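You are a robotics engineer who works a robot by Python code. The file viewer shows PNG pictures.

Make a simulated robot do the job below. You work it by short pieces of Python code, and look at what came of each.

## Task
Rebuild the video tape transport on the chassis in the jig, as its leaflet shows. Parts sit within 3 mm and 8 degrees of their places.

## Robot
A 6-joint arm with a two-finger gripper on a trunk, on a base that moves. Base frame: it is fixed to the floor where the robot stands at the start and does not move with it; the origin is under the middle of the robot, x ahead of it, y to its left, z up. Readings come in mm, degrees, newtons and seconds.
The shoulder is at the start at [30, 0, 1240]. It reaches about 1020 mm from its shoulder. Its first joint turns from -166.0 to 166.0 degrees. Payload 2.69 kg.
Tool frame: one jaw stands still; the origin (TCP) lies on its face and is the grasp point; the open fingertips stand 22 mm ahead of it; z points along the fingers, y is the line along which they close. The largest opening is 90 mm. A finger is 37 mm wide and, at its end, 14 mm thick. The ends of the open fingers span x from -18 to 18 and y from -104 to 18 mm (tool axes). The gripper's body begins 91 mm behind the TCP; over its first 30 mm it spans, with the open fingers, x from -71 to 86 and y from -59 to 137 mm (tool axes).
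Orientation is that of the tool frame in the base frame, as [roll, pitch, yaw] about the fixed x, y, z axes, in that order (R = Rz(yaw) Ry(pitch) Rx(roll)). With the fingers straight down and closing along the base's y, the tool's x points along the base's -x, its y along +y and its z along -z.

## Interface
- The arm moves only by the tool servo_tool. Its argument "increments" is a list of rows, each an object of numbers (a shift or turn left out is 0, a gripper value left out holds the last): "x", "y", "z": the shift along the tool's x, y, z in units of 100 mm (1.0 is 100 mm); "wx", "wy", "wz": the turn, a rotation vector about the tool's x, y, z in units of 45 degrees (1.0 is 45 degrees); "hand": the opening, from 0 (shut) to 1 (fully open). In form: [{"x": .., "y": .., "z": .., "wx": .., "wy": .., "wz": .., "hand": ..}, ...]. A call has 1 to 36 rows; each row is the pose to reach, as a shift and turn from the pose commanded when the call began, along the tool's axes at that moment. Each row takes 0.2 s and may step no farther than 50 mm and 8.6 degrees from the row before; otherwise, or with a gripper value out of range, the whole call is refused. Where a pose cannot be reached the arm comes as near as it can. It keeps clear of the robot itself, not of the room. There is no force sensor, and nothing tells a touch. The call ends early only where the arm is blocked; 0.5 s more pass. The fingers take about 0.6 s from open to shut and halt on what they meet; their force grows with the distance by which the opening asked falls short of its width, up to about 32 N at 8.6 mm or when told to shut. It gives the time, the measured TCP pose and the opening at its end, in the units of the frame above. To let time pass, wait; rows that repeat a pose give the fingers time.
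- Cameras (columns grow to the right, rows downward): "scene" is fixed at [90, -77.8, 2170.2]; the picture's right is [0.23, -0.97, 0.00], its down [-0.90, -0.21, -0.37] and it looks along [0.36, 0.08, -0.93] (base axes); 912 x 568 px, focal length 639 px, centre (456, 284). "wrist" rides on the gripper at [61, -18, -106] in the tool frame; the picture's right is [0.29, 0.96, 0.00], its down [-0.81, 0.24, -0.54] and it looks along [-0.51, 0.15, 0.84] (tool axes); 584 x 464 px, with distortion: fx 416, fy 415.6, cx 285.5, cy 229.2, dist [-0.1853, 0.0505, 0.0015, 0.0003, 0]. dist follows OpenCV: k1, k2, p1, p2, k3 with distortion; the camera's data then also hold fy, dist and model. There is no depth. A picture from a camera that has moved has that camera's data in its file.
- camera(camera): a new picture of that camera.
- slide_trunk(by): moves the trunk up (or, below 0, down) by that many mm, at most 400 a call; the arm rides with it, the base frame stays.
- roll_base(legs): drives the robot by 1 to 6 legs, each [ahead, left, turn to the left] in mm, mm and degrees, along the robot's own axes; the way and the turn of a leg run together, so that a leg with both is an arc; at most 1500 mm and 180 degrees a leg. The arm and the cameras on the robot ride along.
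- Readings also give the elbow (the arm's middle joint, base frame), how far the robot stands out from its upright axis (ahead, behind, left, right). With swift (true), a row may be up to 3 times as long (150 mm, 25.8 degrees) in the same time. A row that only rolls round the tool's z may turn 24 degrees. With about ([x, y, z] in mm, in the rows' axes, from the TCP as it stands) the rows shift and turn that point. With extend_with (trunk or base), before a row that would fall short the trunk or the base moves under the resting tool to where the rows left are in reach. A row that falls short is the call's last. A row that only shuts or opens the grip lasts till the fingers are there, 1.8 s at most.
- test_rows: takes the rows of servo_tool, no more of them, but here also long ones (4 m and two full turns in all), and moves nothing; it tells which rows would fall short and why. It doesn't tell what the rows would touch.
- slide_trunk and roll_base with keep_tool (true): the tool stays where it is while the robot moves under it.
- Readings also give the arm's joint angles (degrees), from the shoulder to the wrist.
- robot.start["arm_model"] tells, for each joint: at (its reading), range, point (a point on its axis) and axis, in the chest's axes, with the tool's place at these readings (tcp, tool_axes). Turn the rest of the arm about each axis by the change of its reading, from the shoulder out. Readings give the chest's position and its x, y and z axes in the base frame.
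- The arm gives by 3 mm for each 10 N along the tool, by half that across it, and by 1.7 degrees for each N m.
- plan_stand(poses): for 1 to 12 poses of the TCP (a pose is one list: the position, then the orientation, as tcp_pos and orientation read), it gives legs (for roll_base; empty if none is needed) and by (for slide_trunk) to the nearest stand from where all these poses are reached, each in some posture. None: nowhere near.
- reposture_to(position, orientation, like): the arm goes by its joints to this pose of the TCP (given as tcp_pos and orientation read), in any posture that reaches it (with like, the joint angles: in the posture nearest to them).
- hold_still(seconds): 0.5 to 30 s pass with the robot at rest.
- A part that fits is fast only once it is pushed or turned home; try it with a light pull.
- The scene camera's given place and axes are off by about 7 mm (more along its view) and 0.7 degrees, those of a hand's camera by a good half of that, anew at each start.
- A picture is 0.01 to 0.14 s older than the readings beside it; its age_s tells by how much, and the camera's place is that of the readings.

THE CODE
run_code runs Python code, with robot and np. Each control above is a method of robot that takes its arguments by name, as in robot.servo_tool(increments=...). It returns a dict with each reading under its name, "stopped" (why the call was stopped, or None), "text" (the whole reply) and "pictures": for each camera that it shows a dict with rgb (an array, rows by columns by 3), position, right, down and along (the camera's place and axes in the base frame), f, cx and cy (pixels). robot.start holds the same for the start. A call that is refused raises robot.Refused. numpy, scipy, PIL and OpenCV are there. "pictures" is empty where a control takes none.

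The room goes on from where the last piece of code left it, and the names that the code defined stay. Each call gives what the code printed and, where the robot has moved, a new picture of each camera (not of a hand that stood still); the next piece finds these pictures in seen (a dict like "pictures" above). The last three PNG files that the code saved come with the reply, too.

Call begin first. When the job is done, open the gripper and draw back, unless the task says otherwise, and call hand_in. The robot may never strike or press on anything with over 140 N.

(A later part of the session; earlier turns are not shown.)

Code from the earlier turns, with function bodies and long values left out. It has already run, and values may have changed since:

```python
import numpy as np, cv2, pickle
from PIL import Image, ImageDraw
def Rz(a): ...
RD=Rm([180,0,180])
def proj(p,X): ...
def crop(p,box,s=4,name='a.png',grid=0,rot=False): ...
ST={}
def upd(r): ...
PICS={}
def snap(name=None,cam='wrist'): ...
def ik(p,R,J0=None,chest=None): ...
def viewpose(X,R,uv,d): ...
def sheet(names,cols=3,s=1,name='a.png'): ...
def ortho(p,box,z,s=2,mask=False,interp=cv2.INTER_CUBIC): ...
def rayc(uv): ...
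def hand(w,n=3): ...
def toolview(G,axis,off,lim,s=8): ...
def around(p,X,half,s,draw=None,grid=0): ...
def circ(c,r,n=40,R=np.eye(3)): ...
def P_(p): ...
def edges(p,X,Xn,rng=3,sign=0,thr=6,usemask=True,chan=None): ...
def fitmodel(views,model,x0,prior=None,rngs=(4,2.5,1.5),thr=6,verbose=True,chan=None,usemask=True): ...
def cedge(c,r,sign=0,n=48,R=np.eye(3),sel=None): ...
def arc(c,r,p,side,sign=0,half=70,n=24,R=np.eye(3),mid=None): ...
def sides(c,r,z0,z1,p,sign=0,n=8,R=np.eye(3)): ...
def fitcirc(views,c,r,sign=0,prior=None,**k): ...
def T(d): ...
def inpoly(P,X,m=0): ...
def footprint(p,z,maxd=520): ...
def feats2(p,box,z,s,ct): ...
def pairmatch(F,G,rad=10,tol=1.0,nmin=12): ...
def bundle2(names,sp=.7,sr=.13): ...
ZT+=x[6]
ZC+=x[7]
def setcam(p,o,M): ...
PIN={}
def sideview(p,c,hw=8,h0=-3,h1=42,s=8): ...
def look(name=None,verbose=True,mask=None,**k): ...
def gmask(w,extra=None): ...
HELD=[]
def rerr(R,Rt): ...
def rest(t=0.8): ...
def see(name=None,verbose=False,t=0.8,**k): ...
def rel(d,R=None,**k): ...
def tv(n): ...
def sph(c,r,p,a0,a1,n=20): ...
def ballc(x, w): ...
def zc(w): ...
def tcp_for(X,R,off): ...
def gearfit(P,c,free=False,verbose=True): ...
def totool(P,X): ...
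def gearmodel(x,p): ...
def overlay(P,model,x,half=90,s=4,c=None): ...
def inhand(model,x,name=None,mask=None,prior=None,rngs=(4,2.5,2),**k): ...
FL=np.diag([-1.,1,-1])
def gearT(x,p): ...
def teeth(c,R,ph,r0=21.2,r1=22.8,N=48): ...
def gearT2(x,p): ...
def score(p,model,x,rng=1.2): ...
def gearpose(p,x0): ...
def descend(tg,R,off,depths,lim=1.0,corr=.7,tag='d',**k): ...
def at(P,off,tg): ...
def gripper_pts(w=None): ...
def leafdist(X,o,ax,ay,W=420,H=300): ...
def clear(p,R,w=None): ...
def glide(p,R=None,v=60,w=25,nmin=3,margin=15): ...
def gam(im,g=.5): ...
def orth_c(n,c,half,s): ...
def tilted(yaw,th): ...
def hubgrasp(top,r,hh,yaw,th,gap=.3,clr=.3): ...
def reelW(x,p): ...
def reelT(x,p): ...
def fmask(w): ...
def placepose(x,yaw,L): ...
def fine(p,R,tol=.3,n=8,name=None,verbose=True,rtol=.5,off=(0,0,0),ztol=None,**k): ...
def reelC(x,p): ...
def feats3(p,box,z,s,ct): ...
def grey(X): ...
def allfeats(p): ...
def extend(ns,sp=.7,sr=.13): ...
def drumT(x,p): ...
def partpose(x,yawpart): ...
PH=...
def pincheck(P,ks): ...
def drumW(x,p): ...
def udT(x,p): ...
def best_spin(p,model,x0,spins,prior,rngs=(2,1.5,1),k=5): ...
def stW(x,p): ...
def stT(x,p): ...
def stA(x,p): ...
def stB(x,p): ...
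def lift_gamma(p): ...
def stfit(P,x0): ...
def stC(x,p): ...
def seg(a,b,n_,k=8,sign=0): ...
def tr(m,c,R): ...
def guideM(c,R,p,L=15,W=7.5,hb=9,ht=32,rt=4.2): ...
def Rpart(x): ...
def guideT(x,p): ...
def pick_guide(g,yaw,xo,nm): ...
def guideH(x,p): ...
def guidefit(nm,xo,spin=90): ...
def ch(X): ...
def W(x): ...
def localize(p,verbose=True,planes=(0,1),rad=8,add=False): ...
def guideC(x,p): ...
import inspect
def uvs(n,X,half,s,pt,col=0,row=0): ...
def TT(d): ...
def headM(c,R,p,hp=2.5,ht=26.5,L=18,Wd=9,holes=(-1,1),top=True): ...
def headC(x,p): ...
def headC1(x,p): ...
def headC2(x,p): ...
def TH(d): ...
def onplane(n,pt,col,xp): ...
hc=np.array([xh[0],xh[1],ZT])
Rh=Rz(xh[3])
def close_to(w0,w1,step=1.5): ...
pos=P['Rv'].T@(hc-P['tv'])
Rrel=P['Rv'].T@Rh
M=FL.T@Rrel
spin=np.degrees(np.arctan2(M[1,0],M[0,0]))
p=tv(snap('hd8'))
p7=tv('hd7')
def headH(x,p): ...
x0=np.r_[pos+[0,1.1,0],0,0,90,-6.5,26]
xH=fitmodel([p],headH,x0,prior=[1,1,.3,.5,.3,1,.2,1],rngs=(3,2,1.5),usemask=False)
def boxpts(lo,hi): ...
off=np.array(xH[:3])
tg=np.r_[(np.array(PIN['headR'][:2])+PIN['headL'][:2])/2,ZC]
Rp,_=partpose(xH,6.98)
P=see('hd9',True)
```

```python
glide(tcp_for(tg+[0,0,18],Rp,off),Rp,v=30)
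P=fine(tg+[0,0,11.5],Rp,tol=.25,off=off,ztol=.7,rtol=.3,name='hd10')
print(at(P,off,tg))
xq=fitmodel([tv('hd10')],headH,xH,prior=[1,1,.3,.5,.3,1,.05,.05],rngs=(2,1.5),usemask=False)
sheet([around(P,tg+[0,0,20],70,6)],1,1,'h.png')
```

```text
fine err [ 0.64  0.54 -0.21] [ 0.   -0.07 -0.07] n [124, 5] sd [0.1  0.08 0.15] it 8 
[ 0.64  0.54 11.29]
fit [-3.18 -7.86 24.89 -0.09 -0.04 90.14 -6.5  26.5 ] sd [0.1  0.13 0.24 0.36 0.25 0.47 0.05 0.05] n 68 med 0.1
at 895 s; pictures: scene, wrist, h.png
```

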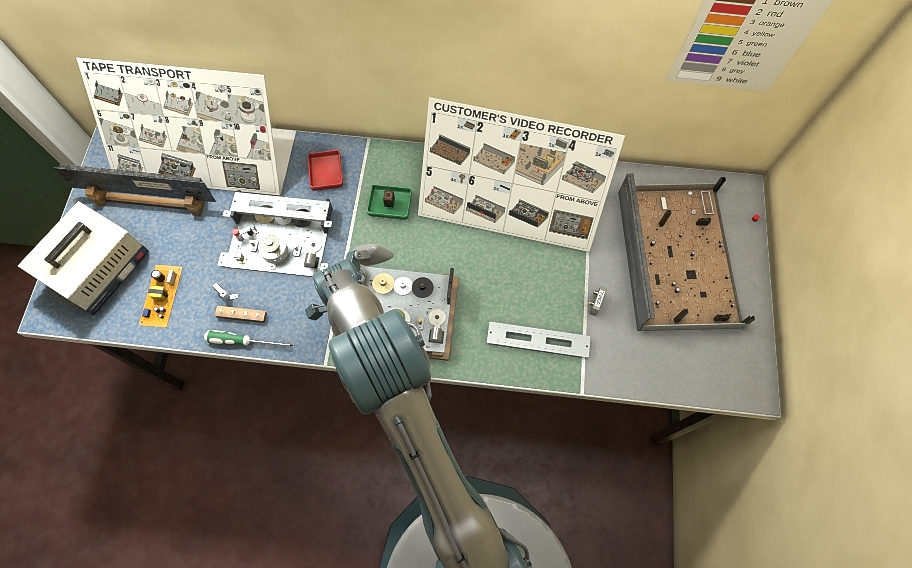

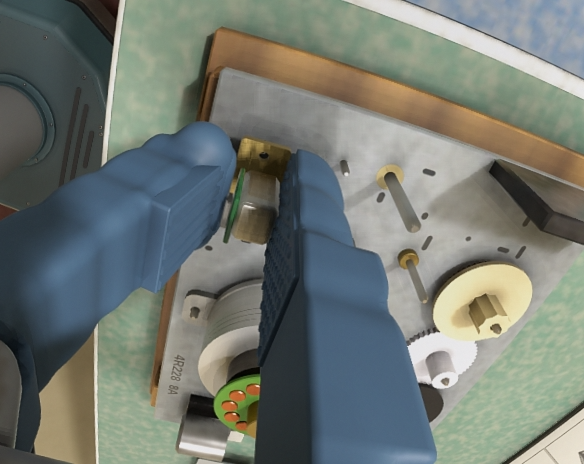

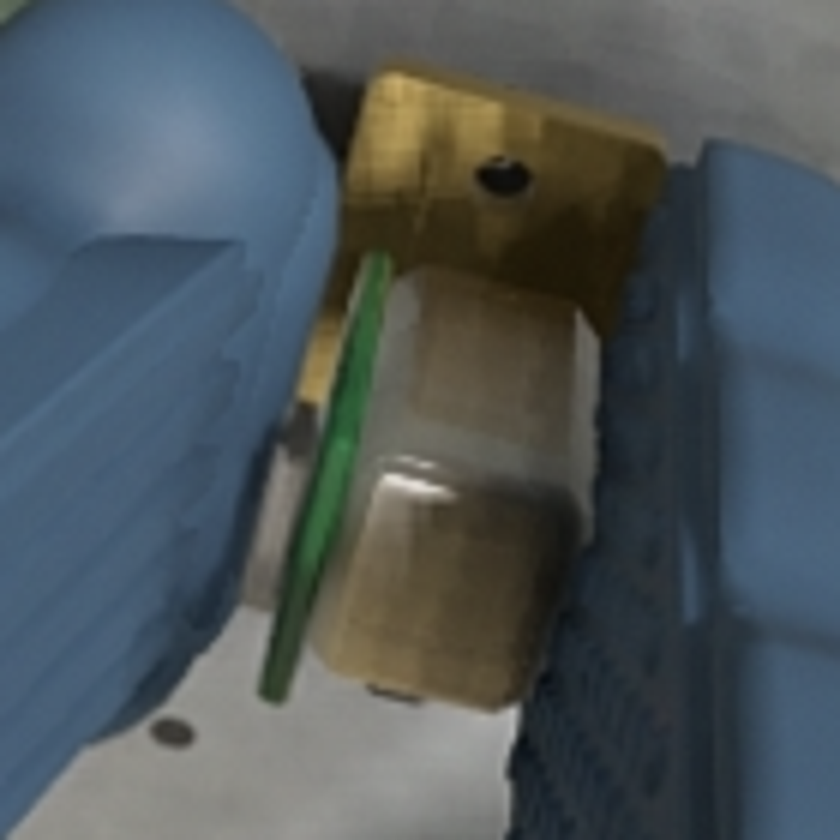

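```python
P=fine(tg+[0,0,10.8],Rp,tol=.35,off=off,ztol=.8,rtol=.3,name='hd10',n=10)
e=at(P,off,tg); print(e)
ims=[]
def lower(tg,R,off,hs,model=None,x=None,prior=None,lim=1.0,corr=.6,tag='q',mask=None):
    """hs: heights of the point off over tg; stops where it lags or the part shifts in the grip"""
    out=[]
    e=ST['p']+ST['R']@off-tg
    for i,h in enumerate(hs):
        aim=tg+np.r_[e[:2]*(1-corr),h]
        glide(tcp_for(aim,R,off),R,v=10)
        P=see(tag+str(i)); e=at(P,off,tg); out.append(P); sh=0
        if model is not None:
            q=tv(P)
            if mask is not None: q['mask']=mask
            xq=fitmodel([q],model,x,prior=prior,rngs=(3,2,1.5),usemask=mask is not None,verbose=False); sh=np.linalg.norm(xq[:3]-x[:3])
            print(h,'at',e,'in hand',xq[:6]-x[:6],'w',ST['w'])
        else: print(h,'at',e,'w',ST['w'])
        if e[2]-h>lim or sh>.7: print('STOP'); break
    return out
if np.hypot(*e[:2])<.4:
    Ps=lower(tg,Rp,off,[8,6,3.5],headH,xH,[1,1,1,1,1,1,.05,.05],lim=1.3)
    sheet([around(tv(P),off+[0,0,-12],60,4) for P in Ps],3,1,'h.png')
```

```text
fine err [-0.21  0.06 -0.03] [ 0.02 -0.08 -0.07] n [112, 6] sd [0.1  0.08 0.14] it 2 
[-0.21  0.06 10.77]
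8 at [-0.51  0.4   7.52] in hand [-1.31  0.01  0.28  0.01 -0.92 -0.09] w 16.0
STOP
at 901 s; pictures: scene, wrist, h.png
```

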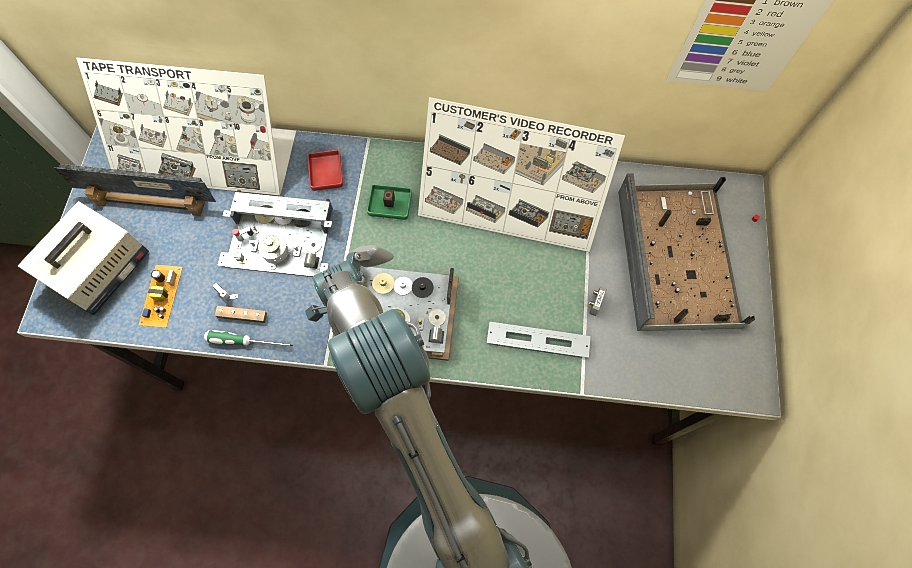

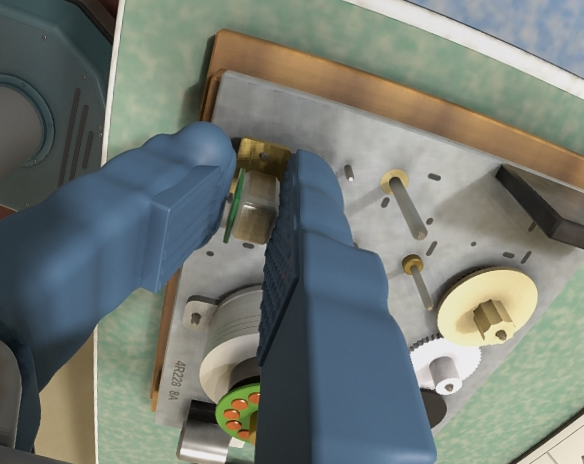

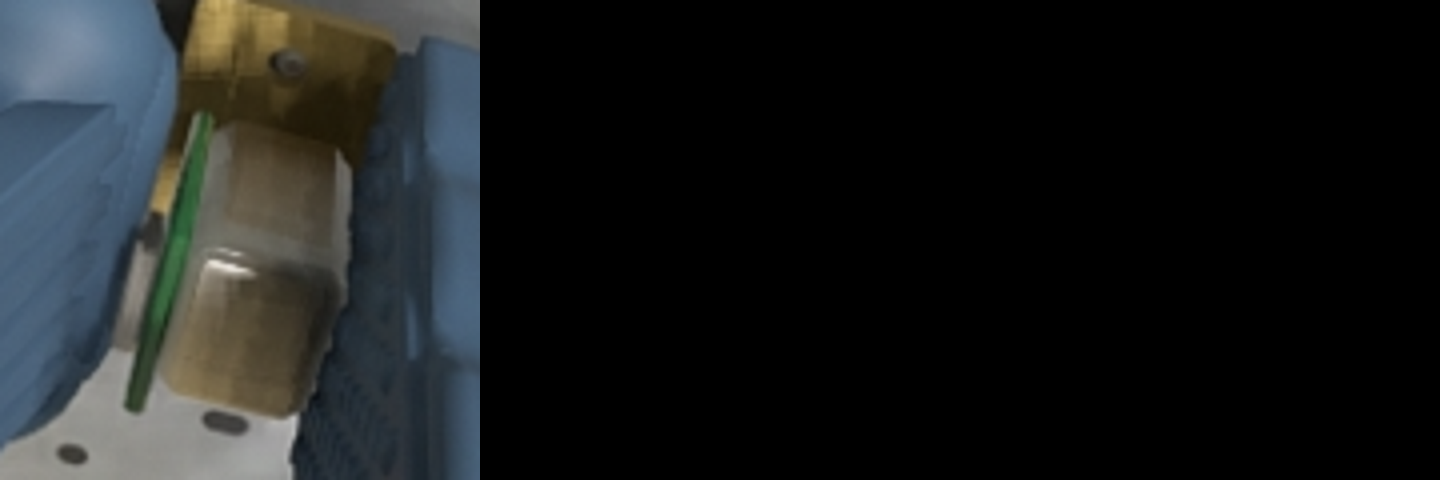

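```python
sheet([overlay(tv(n),headH,xH,64,5,c=off+[0,0,-14]) for n in ['hd10','q0']],2,1,'h.png')
```

```text
at 901 s; pictures: h.png
```

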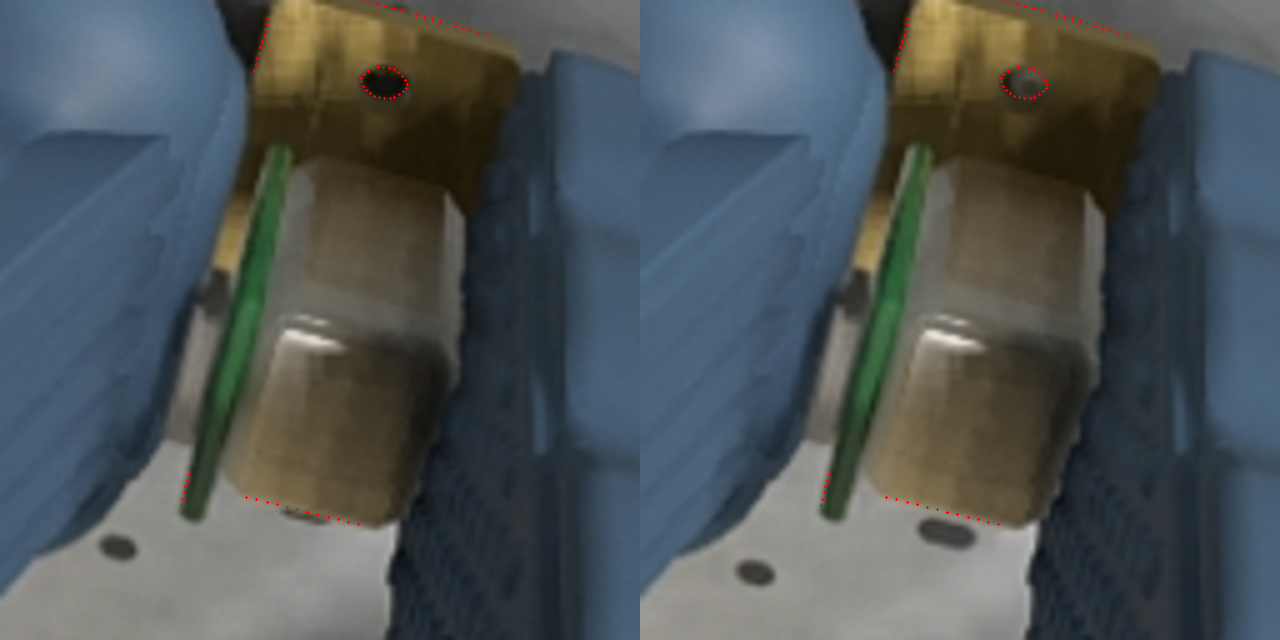

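```python
def pshift(A,B,box):
    a=cv2.cvtColor(P_(A)['rgb'],cv2.COLOR_RGB2GRAY).astype('float32'); b=cv2.cvtColor(P_(B)['rgb'],cv2.COLOR_RGB2GRAY).astype('float32')
    x0,y0,x1,y1=box; m=8
    ta=cv2.resize(a[y0:y1,x0:x1],None,fx=4,fy=4,interpolation=cv2.INTER_CUBIC); tb=cv2.resize(b[y0-m:y1+m,x0-m:x1+m],None,fx=4,fy=4,interpolation=cv2.INTER_CUBIC)
    r=cv2.matchTemplate(tb,ta,cv2.TM_CCOEFF_NORMED); _,s,_,l=cv2.minMaxLoc(r); return np.array(l)/4-m,round(s,2)
def lower(tg,R,off,hs,ref=None,box=None,lim=1.3,corr=.6,tag='q',v=10):
    """hs: heights of the point off over tg; stops where it lags or the part shifts in the grip"""
    out=[]; e=ST['p']+ST['R']@off-tg
    for i,h in enumerate(hs):
        aim=tg+np.r_[e[:2]*(1-corr),h]
        glide(tcp_for(aim,R,off),R,v=v)
        P=see(tag+str(i)); e=at(P,off,tg); out.append(P); sh=(np.zeros(2),1)
        if ref is not None: sh=pshift(ref,P,box)
        print(h,'at',e,'shift px',sh,'w',ST['w'])
        if e[2]-h>lim or np.linalg.norm(sh[0])>1.3: print('STOP'); break
    return out
print(pshift('hd10','q0',(230,168,276,232)))
Ps=lower(tg,Rp,off,[5.5,3,1.2],'hd10',(230,168,276,232),tag='hq')
sheet([around(tv(P),off+[0,0,-8],64,4) for P in Ps],3,1,'h.png')
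```

```text
(array([0., 0.]), 0.99)
5.5 at [-0.22 -0.58  4.66] shift px (array([0., 0.]), 0.98) w 16.3
3 at [ 0.09 -0.58  3.81] shift px (array([0., 0.]), 0.98) w 16.3
1.2 at [-0.04  0.33  1.19] shift px (array([0., 0.]), 0.97) w 16.3
at 906 s; pictures: scene, wrist, h.png
```

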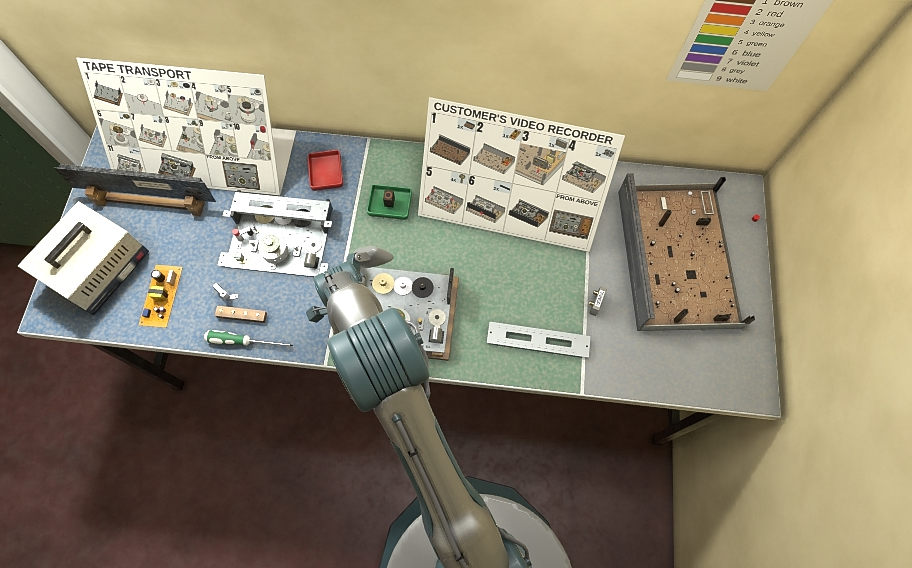

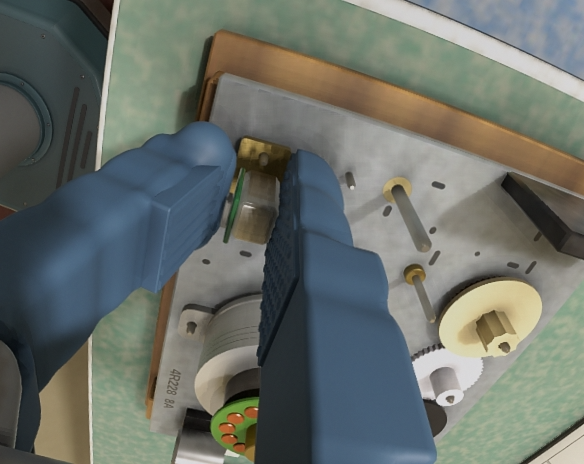

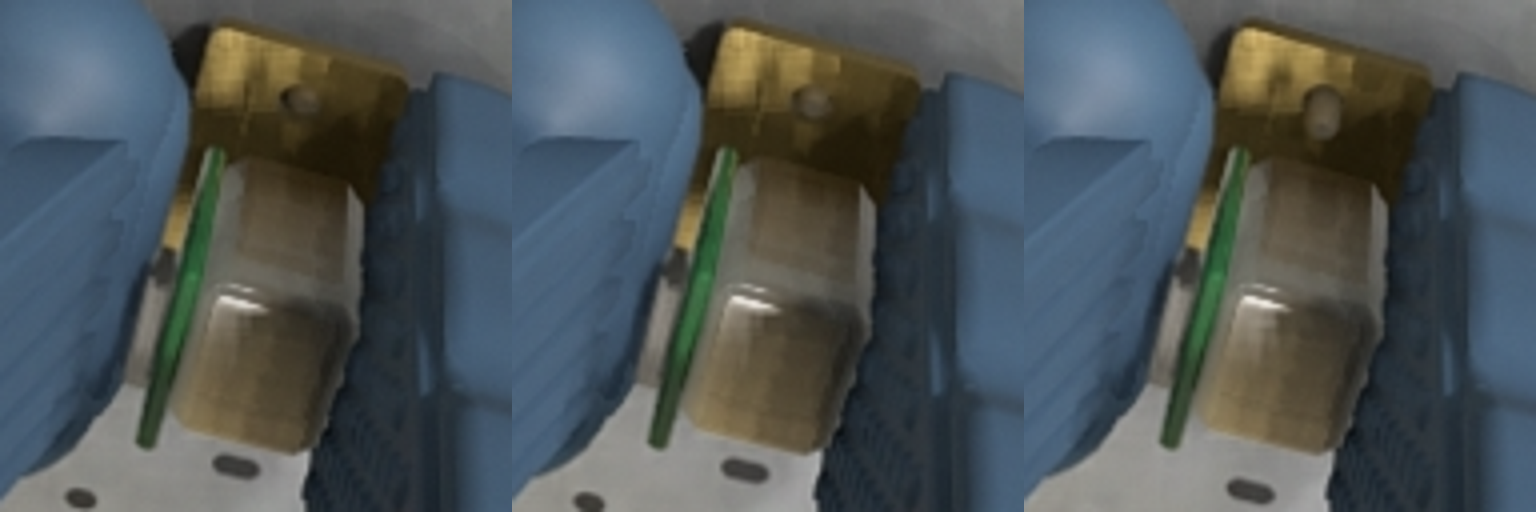

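```python
Ps=lower(tg,Rp,off,[0.1],'hd10',(230,168,276,232),tag='hr')
hand(22,3); HELD[:]=[]
glide(ST['p']+ST['R']@np.array([0,1.5,-3]),v=10)
glide(ST['p']+np.array([0,0,70]),v=40)
hand(50,4)
P=see('hd_done',True)
def headC3(x,p):
    R=Rz(x[3]); c=np.array(x[:3]); return [tr(seg([-7,18,0],[6,18,0],[0,1,0],24),c,R), tr(seg([-9,10,3],[-9,16,3],[-1,0,0],10),c,R),tr(seg([9,10,3],[9,16,3],[1,0,0],10),c,R),tr(seg([-2.5,-7,26.5],[5,-7,26.5],[0,-1,0],12),c,R)]
xq=fitmodel([P],headC3,np.r_[tg,6.98],prior=[1,1,1,2],rngs=(2,1.5),usemask=False); print(ch(xq[:3]))
sheet([overlay(P,headC3,np.r_[tg,6.98],50,7,c=tg+[0,0,12])],1,1,'h.png')
```

```text
0.1 at [ 0.14 -0.05  0.16] shift px (array([0., 0.]), 0.97) w 16.3
loc [461.31 232.16 915.79] dev [-0.19 -0.34  0.39 -0.02  0.06 -0.05] sd [0.11 0.08 0.1 ] [270, 0] [317, 4] e 0.17
fit [452.19 227.43 816.09   7.41] sd [0.18 0.19 0.63 0.77] n 56 med 0.19
[-27.77  75.24  -1.58]
at 913 s; pictures: scene, wrist, h.png
```

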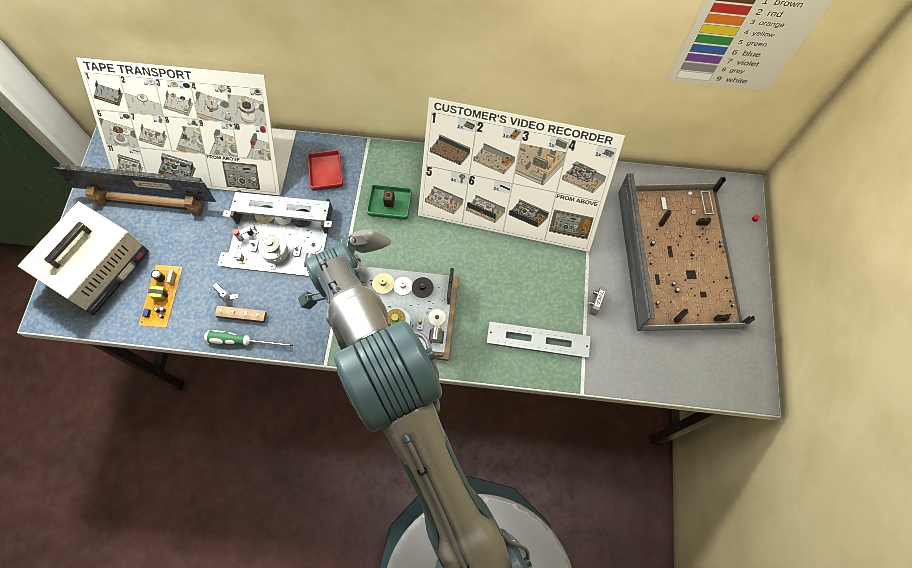

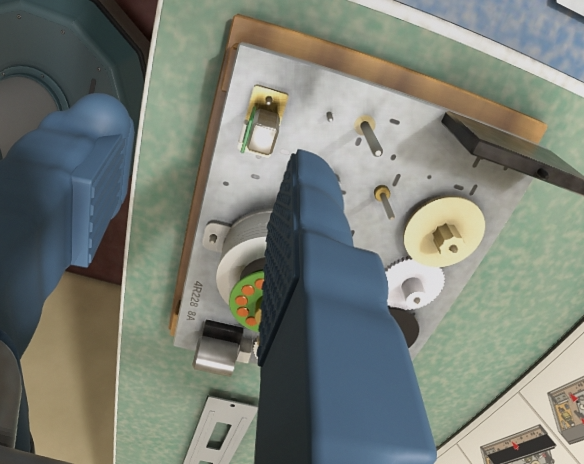

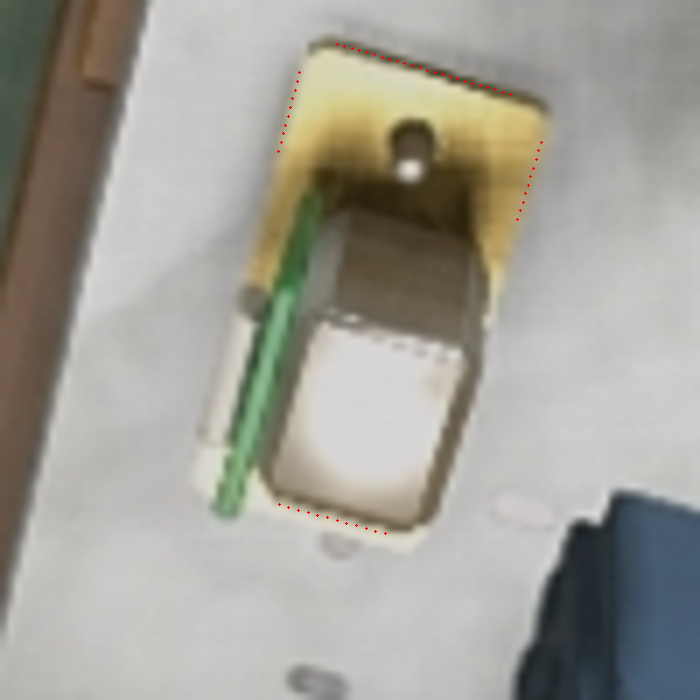

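```python
Ac=np.array([476,568,ZT+15])
ims=[];ns=[]
for n in ['pa0','c0','c1','c2','c3','c4','c5','c6','c7','c9']:
    u,v=proj(PICS[n],Ac); print(n,round(u),round(v),PICS[n]['position'])
    if 50<u<534 and 50<v<414: ims.append(around(n,Ac,50,4)); ns.append(n)
print(ns); sheet(ims,4,1,'h.png')
I1=crop(PICS['L2'],(205,25,385,185),5,None,0,True); I2=crop(PICS['L5'],(115,20,295,180),5,None,0,True)
sheet([np.array(I1),np.array(I2)],2,1,'i.png')
```

```text
pa0 212 111 [ 404.41  588.44 1009.36]
c0 350 43 [ 456.73  525.48 1035.47]
c1 333 95 [ 514.02  520.8  1067.21]
c2 374 33 [ 433.55  577.05 1029.38]
c3 353 190 [ 443.04  437.26 1047.43]
c4 292 306 [ 513.    396.67 1062.1 ]
c5 170 303 [ 581.5   337.38 1047.46]
c6 499 138 [ 613.51  310.66 1064.03]
c7 219 -75 [ 517.43  589.42 1045.14]
c9 -27 10 [ 664.26  560.49 1046.57]
['pa0', 'c1', 'c3', 'c4', 'c5', 'c6']
at 913 s; pictures: h.png, i.png
```

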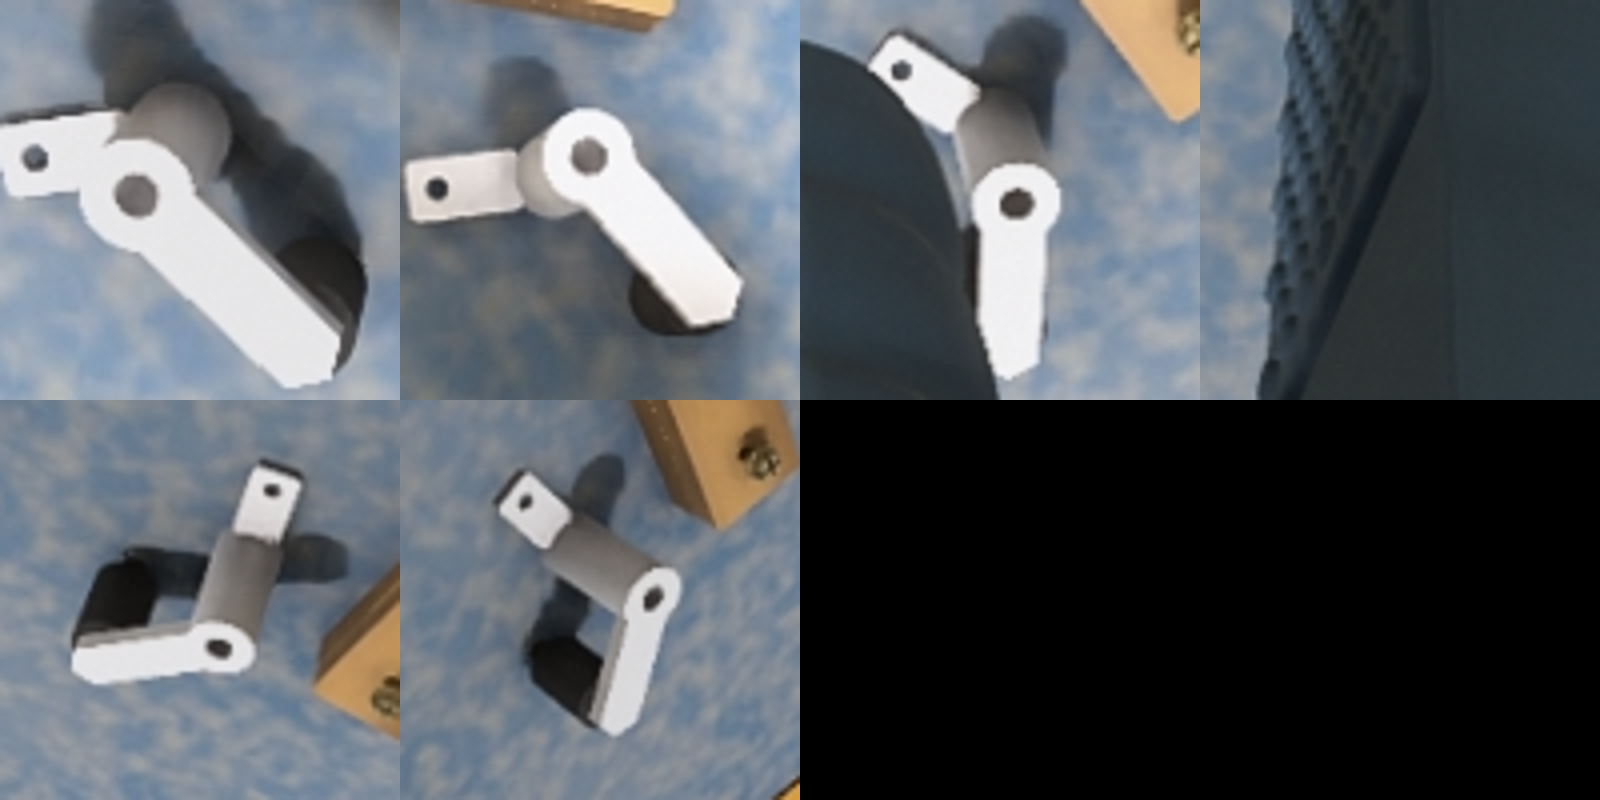

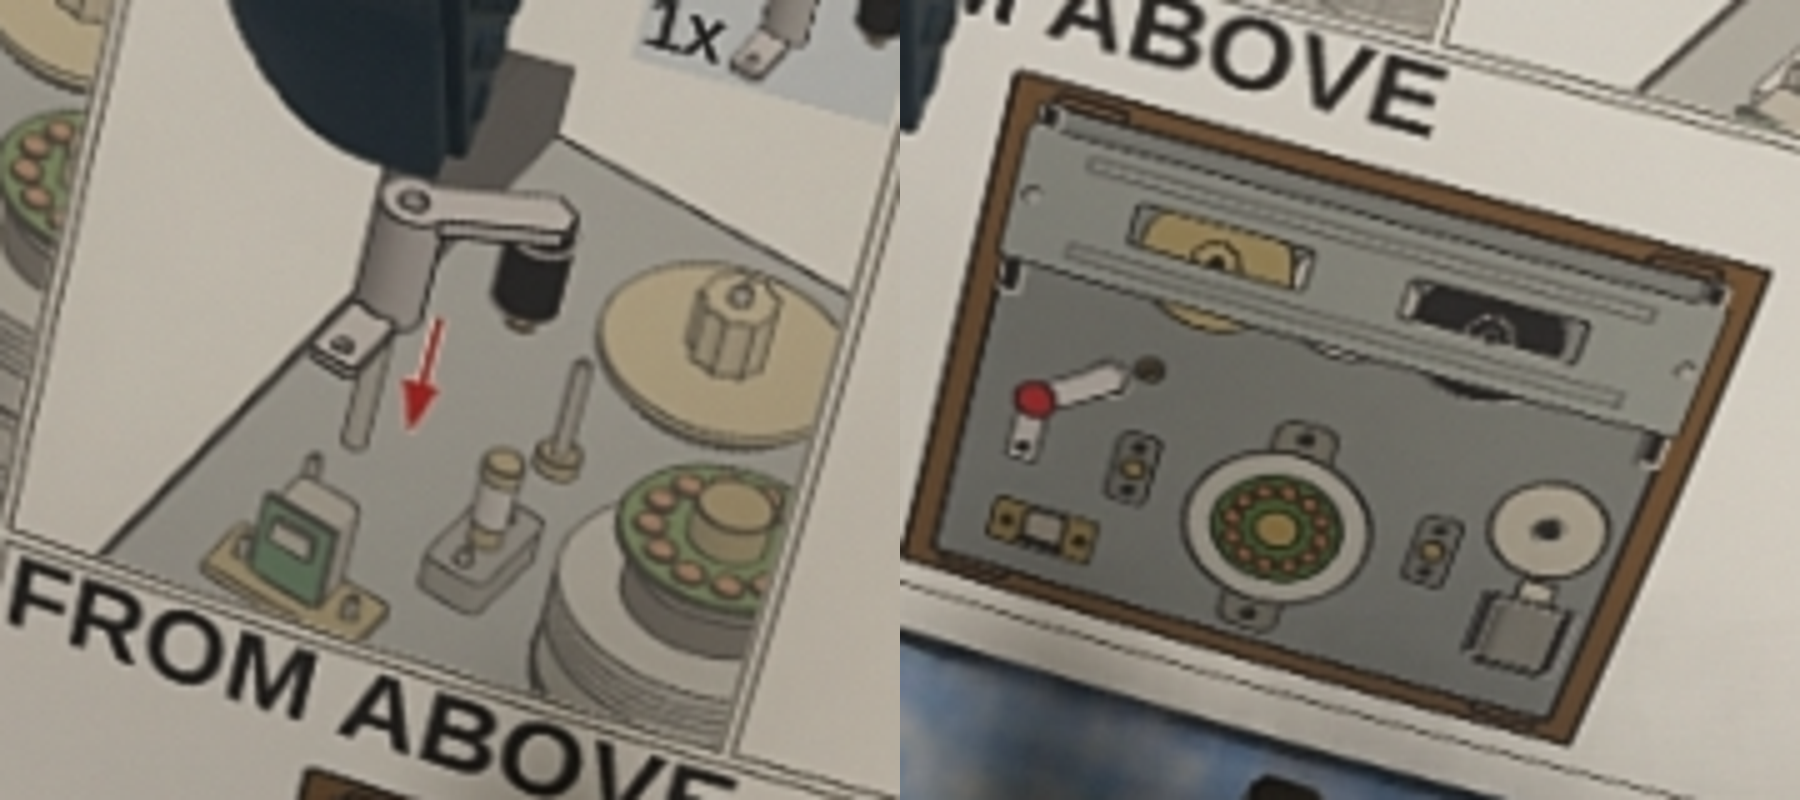

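```python
N=['pa0','c1','c3','c4','c5','c6']
def TA(d): return T({N[k]:uvs(N[k],Ac,50,4,p,k%4,k//4) for k,p in d.items()})
bt=TA({0:(137,195),1:(589,156),2:(1017,203),4:(220,648),5:(653,598)})
th=TA({0:(35,158),1:(437,188),2:(902,71),4:(272,490),5:(525,502)})
t1=TA({0:(331,376),1:(733,320),2:(1006,379),4:(73,668),5:(613,736)})
t2=TA({0:(288,388),1:(694,325),4:(80,645)})
t3=TA({0:(341,337),1:(742,284),2:(1039,366),4:(95,683),5:(635,722)})
blk=TA({4:(315,682),5:(718,528)})
d=th-bt; ya=np.degrees(np.arctan2(-d[1],-d[0])); print('tab dist',np.hypot(*d[:2]),'part yaw (x away from tab)',ya)
for q in (bt,th,t1,t2,t3): print(Rz(-ya)@(q-[bt[0],bt[1],ZT]))
Image.fromarray(np.array(ortho(PICS['c1'],(380,620,440,700),ZT+10,3))).save('h.png')
sheet(['pa0','c1','c3','c5'],2,1,'i.png')
```

```text
[472.17 561.43 813.52] maxerr 0.2
[480.23 543.   786.5 ] maxerr 0.2
[489.11 590.08 813.15] maxerr 0.6
[491.73 584.69 812.31] maxerr 1.3
[483.37 590.02 813.47] maxerr 0.8
[451.2  558.29 809.74] maxerr 0.6
tab dist 20.112534504191267 part yaw (x away from tab) 113.61384208539178
[ 0.   0.  29.9]
[-20.11   0.     2.89]
[ 19.47 -27.    29.53]
[ 13.48 -27.24  28.7 ]
[ 21.71 -21.72  29.85]
at 913 s; pictures: h.png, i.png
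```

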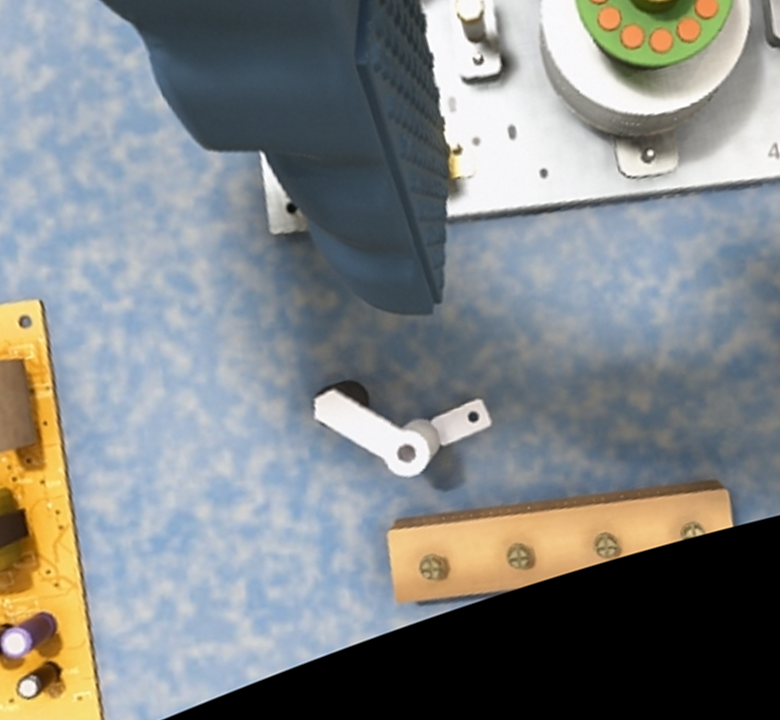

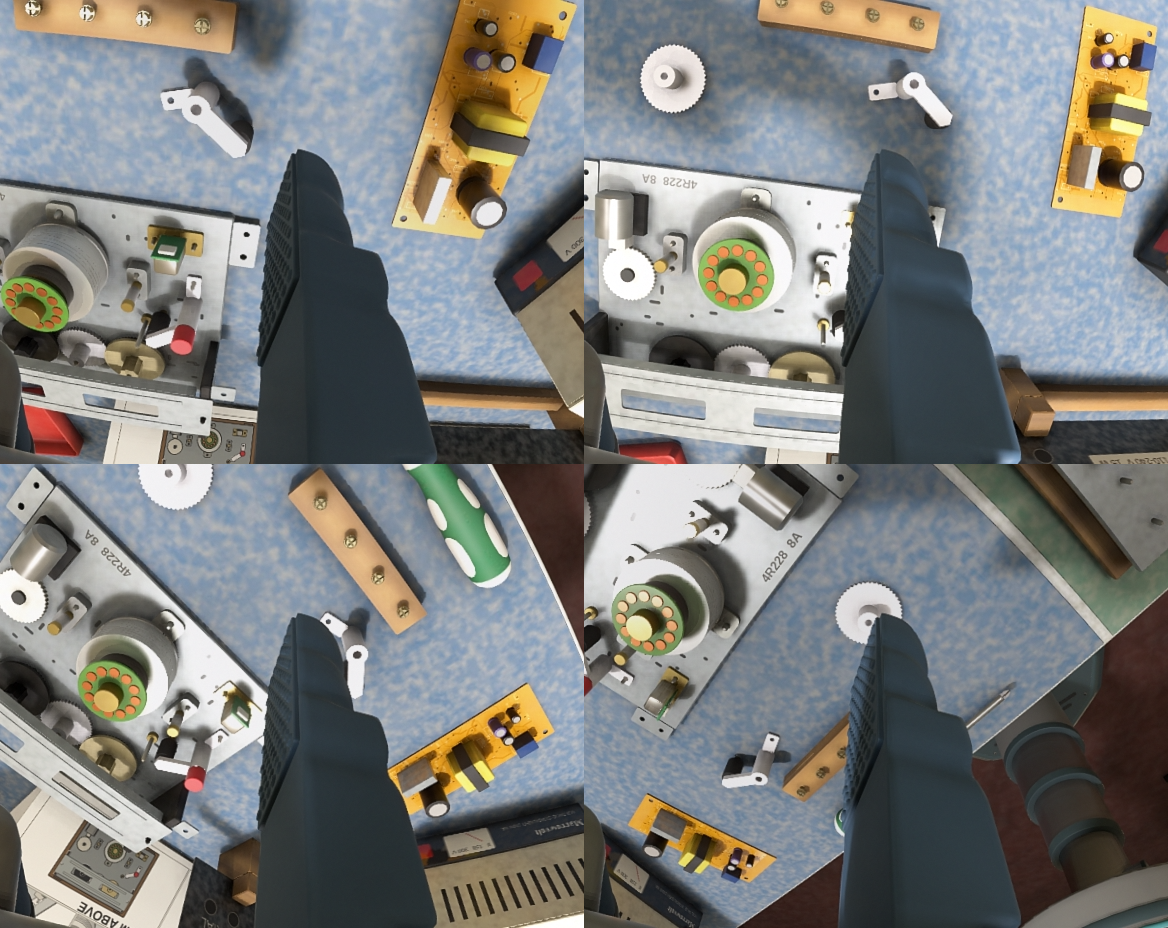

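```python
import types,dis
fs={k:v for k,v in globals().items() if isinstance(v,types.FunctionType)}
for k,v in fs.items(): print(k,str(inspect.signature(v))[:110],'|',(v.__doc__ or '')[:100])
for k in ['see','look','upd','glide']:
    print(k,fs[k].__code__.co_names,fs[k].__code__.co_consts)
print(ST['r']['text'])
```

```text
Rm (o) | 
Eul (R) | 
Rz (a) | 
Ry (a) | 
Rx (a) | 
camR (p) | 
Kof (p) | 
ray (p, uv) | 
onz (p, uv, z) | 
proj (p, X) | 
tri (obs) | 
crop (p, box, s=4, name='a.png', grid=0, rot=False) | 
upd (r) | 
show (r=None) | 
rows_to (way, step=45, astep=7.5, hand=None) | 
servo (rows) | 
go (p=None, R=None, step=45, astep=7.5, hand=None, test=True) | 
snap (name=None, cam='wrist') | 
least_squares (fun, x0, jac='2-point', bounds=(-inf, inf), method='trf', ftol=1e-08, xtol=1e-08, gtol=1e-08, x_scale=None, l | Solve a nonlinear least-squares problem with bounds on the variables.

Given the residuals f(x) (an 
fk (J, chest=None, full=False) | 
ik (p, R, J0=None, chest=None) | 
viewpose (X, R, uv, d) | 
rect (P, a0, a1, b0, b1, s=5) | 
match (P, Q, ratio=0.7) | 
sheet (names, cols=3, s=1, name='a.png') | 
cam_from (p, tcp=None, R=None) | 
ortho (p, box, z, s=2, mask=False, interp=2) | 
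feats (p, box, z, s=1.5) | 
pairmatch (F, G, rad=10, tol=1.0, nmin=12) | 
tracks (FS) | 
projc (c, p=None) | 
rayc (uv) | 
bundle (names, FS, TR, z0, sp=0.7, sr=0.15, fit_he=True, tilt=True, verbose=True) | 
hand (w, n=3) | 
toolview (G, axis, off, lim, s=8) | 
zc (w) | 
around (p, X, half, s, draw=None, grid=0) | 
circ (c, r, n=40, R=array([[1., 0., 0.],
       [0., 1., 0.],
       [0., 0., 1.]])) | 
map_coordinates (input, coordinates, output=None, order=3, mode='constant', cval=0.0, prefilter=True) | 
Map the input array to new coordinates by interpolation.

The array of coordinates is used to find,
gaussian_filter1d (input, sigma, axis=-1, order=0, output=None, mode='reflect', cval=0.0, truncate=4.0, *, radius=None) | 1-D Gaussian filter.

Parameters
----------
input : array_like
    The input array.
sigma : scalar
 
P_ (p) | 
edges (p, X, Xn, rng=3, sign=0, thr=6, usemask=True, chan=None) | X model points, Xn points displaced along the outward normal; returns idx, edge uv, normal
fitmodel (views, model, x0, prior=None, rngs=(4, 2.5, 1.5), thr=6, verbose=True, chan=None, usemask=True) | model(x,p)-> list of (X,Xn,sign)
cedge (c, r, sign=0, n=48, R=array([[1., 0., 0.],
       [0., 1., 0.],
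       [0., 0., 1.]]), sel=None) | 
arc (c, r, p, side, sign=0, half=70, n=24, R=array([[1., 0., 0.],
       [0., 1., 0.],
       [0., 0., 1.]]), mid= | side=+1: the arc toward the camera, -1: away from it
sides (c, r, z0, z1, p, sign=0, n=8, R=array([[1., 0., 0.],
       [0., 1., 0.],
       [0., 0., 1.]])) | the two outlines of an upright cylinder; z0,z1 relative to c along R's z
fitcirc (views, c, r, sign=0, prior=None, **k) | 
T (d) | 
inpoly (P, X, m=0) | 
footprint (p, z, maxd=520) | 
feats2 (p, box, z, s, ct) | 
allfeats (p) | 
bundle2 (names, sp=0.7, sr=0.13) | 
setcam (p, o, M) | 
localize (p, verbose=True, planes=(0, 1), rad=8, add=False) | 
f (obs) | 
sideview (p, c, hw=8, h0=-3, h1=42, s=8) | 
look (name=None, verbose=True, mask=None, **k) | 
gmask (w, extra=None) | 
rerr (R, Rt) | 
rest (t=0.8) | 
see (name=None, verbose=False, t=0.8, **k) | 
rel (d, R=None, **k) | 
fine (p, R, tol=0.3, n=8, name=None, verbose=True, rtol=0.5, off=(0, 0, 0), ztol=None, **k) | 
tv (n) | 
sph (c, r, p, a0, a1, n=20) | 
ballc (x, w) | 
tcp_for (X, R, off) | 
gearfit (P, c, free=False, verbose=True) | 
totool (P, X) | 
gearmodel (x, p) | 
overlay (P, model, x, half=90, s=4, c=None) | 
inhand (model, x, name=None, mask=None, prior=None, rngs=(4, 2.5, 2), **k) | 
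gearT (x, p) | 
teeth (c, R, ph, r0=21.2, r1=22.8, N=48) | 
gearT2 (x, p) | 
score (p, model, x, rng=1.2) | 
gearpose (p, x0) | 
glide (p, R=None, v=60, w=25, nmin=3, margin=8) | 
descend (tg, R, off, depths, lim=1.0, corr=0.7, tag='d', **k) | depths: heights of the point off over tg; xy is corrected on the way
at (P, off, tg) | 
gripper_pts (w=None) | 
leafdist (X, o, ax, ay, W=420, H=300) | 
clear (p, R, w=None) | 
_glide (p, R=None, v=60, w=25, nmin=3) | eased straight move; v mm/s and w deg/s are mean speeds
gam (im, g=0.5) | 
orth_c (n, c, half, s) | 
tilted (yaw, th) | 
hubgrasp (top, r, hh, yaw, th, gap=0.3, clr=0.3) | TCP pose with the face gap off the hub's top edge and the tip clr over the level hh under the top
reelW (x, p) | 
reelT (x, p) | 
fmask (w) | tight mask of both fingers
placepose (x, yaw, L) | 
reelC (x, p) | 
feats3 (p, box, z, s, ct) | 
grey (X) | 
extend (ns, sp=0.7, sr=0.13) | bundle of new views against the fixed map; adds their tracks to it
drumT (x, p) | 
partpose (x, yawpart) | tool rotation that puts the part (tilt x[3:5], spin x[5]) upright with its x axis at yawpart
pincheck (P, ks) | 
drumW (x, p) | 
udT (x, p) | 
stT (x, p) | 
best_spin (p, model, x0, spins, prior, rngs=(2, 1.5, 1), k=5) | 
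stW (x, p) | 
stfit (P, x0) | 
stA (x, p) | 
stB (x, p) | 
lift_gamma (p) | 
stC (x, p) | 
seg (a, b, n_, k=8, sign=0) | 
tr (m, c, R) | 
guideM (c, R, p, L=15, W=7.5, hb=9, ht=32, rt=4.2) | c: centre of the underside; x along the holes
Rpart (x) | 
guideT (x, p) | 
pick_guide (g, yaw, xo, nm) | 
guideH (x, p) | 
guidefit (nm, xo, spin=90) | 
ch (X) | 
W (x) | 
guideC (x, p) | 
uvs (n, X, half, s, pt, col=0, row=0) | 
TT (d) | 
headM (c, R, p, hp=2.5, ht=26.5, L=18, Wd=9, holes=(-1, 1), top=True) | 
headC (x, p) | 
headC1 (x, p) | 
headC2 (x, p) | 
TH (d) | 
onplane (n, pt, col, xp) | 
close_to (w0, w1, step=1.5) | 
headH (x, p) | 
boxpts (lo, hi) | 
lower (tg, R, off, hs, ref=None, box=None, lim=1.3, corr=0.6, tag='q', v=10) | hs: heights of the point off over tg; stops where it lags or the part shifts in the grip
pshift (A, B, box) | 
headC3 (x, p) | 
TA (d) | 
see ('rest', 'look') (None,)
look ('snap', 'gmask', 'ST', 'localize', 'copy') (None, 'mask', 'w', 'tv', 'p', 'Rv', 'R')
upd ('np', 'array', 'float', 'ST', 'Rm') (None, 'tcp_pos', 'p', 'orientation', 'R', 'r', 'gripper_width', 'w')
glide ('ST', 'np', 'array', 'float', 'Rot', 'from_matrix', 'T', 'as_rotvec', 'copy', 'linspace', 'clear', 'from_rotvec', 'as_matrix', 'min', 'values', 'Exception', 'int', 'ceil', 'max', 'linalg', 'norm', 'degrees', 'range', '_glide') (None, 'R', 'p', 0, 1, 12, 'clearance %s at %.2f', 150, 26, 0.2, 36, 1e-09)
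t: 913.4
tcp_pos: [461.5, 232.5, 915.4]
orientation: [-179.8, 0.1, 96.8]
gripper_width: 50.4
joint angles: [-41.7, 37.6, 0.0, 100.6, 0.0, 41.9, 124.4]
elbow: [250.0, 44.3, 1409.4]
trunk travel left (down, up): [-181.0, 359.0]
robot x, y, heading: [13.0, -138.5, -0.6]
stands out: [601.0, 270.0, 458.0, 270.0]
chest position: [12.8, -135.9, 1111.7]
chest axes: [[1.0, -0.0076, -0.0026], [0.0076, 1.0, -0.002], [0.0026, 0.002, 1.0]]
at 913 s; pictures: none, as the robot has not moved
```

```python
glide(np.array([450,215,1000]),v=90)
r=robot.roll_base(legs=[[-38,340,0]]); upd(r); print(r['stopped'],r['robot x, y, heading'],ST['p'])
P=see('pa1',True)
A0=np.array([bt[0],bt[1],ZT])
for yaw,uv,d in [(59.6,(200,130),215),(0,(180,200),215),(-70,(180,200),215),(110,(180,200),215)]:
    R=Rz(yaw)@RD; p_=viewpose(A0+[0,0,15],R,uv,d); print(yaw,p_,clear(p_,R,50),ik(p_,R))
```

```text
None [-28.5, 200.5, -0.0] [ 410.8  555.  1002. ]
loc [ 411.19  555.35 1001.41] dev [ 0.09 -0.05  1.11 -0.01  0.03  0.02] sd [0.09 0.09 0.07] [391, 0] [442, 1] e 0.16
59.6 [433.1  570.75 884.38] {'leaf1': np.float64(256.0), 'leaf2': np.float64(446.0), 'back': np.float64(429.0), 'right': np.float64(1182.0)} (array([-40.66,  41.55,   0.  ,  99.46,   0.22,  38.85, -19.27]), np.float64(2.1035299963692612e-13))
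0 [427.58 600.76 868.03] {'leaf1': np.float64(295.0), 'leaf2': np.float64(471.0), 'back': np.float64(434.0), 'right': np.float64(1220.0)} (array([-43.27,  44.76,   0.  ,  96.06,   0.21,  39.04,  42.95]), np.float64(5.1332160362557806e-12))
-70 [493.88 616.77 868.03] {'leaf1': np.float64(174.0), 'leaf2': np.float64(479.0), 'back': np.float64(291.0), 'right': np.float64(1232.0)} (array([-40.26,  51.3 ,   0.  ,  81.95,   0.19,  46.61, 109.97]), np.float64(2.5724624151404406e-13))
110 [450.46 506.08 868.03] {'leaf1': np.float64(236.0), 'leaf2': np.float64(411.0), 'back': np.float64(416.0), 'right': np.float64(1113.0)} (array([-37.78,  40.08,   0.  , 108.39, 164.  , -29.52, 121.44]), np.float64(44.93018641656866))
at 918 s; pictures: scene, wrist
```

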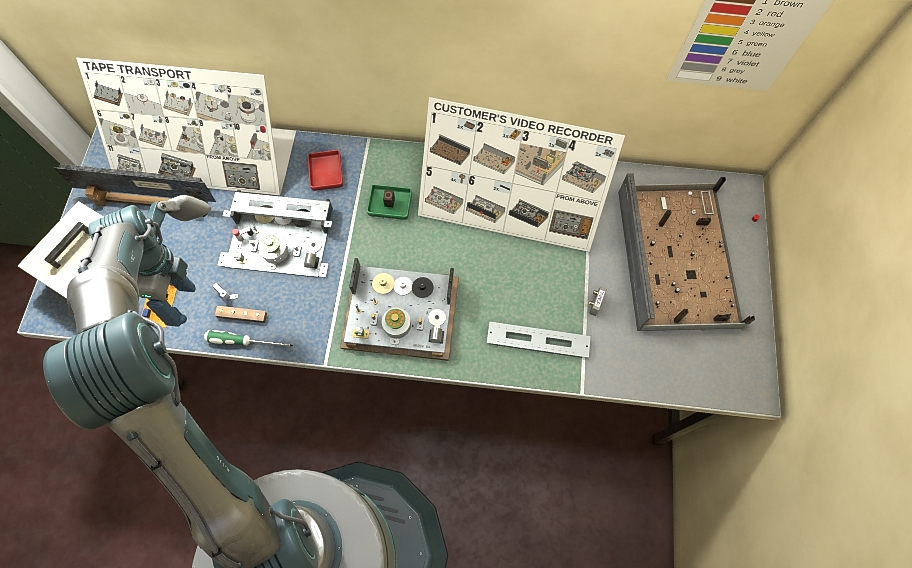

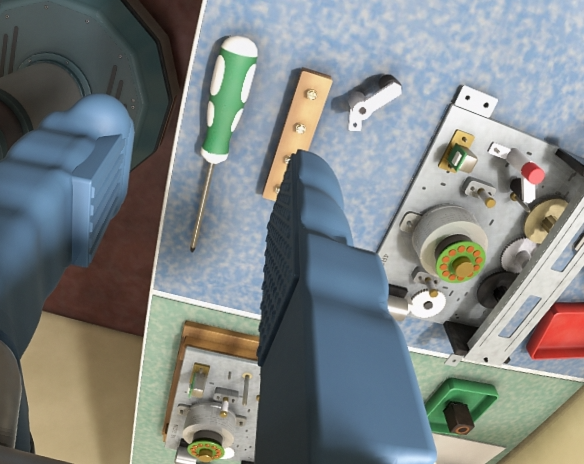

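```python
hand(62,3)
glide(np.array([494,617,940]),Rz(-70)@RD,v=90); glide(np.array([494,617,885]),v=60); see('pa2',True)
glide(np.array([415,601,885]),Rz(0)@RD,v=70,w=35); see('pa3',True)
glide(np.array([428,560,885]),Rz(59.6)@RD,v=70,w=35); see('pa4',True)
N=['pa2','pa3','pa4']; Ac=A0+[-3,5,15]
sheet([around(n,Ac,80,4) for n in N],3,1,'h.png')
```

```text
loc [494.33 618.63 885.79] dev [ 0.13 -0.07  0.39  0.    0.08 -0.07] sd [0.04 0.02 0.04] [522, 0] [587, 0] e 0.17
loc [414.06 599.56 885.24] dev [-0.14  0.96  0.34 -0.18  0.05 -0.  ] sd [0.06 0.06 0.08] [125, 0] [163, 0] e 0.19
loc [428.44 560.69 885.53] dev [ 1.14  1.19  0.33  0.01 -0.05 -0.05] sd [0.06 0.04 0.06] [496, 0] [524, 0] e 0.14
at 931 s; pictures: scene, wrist, h.png
```

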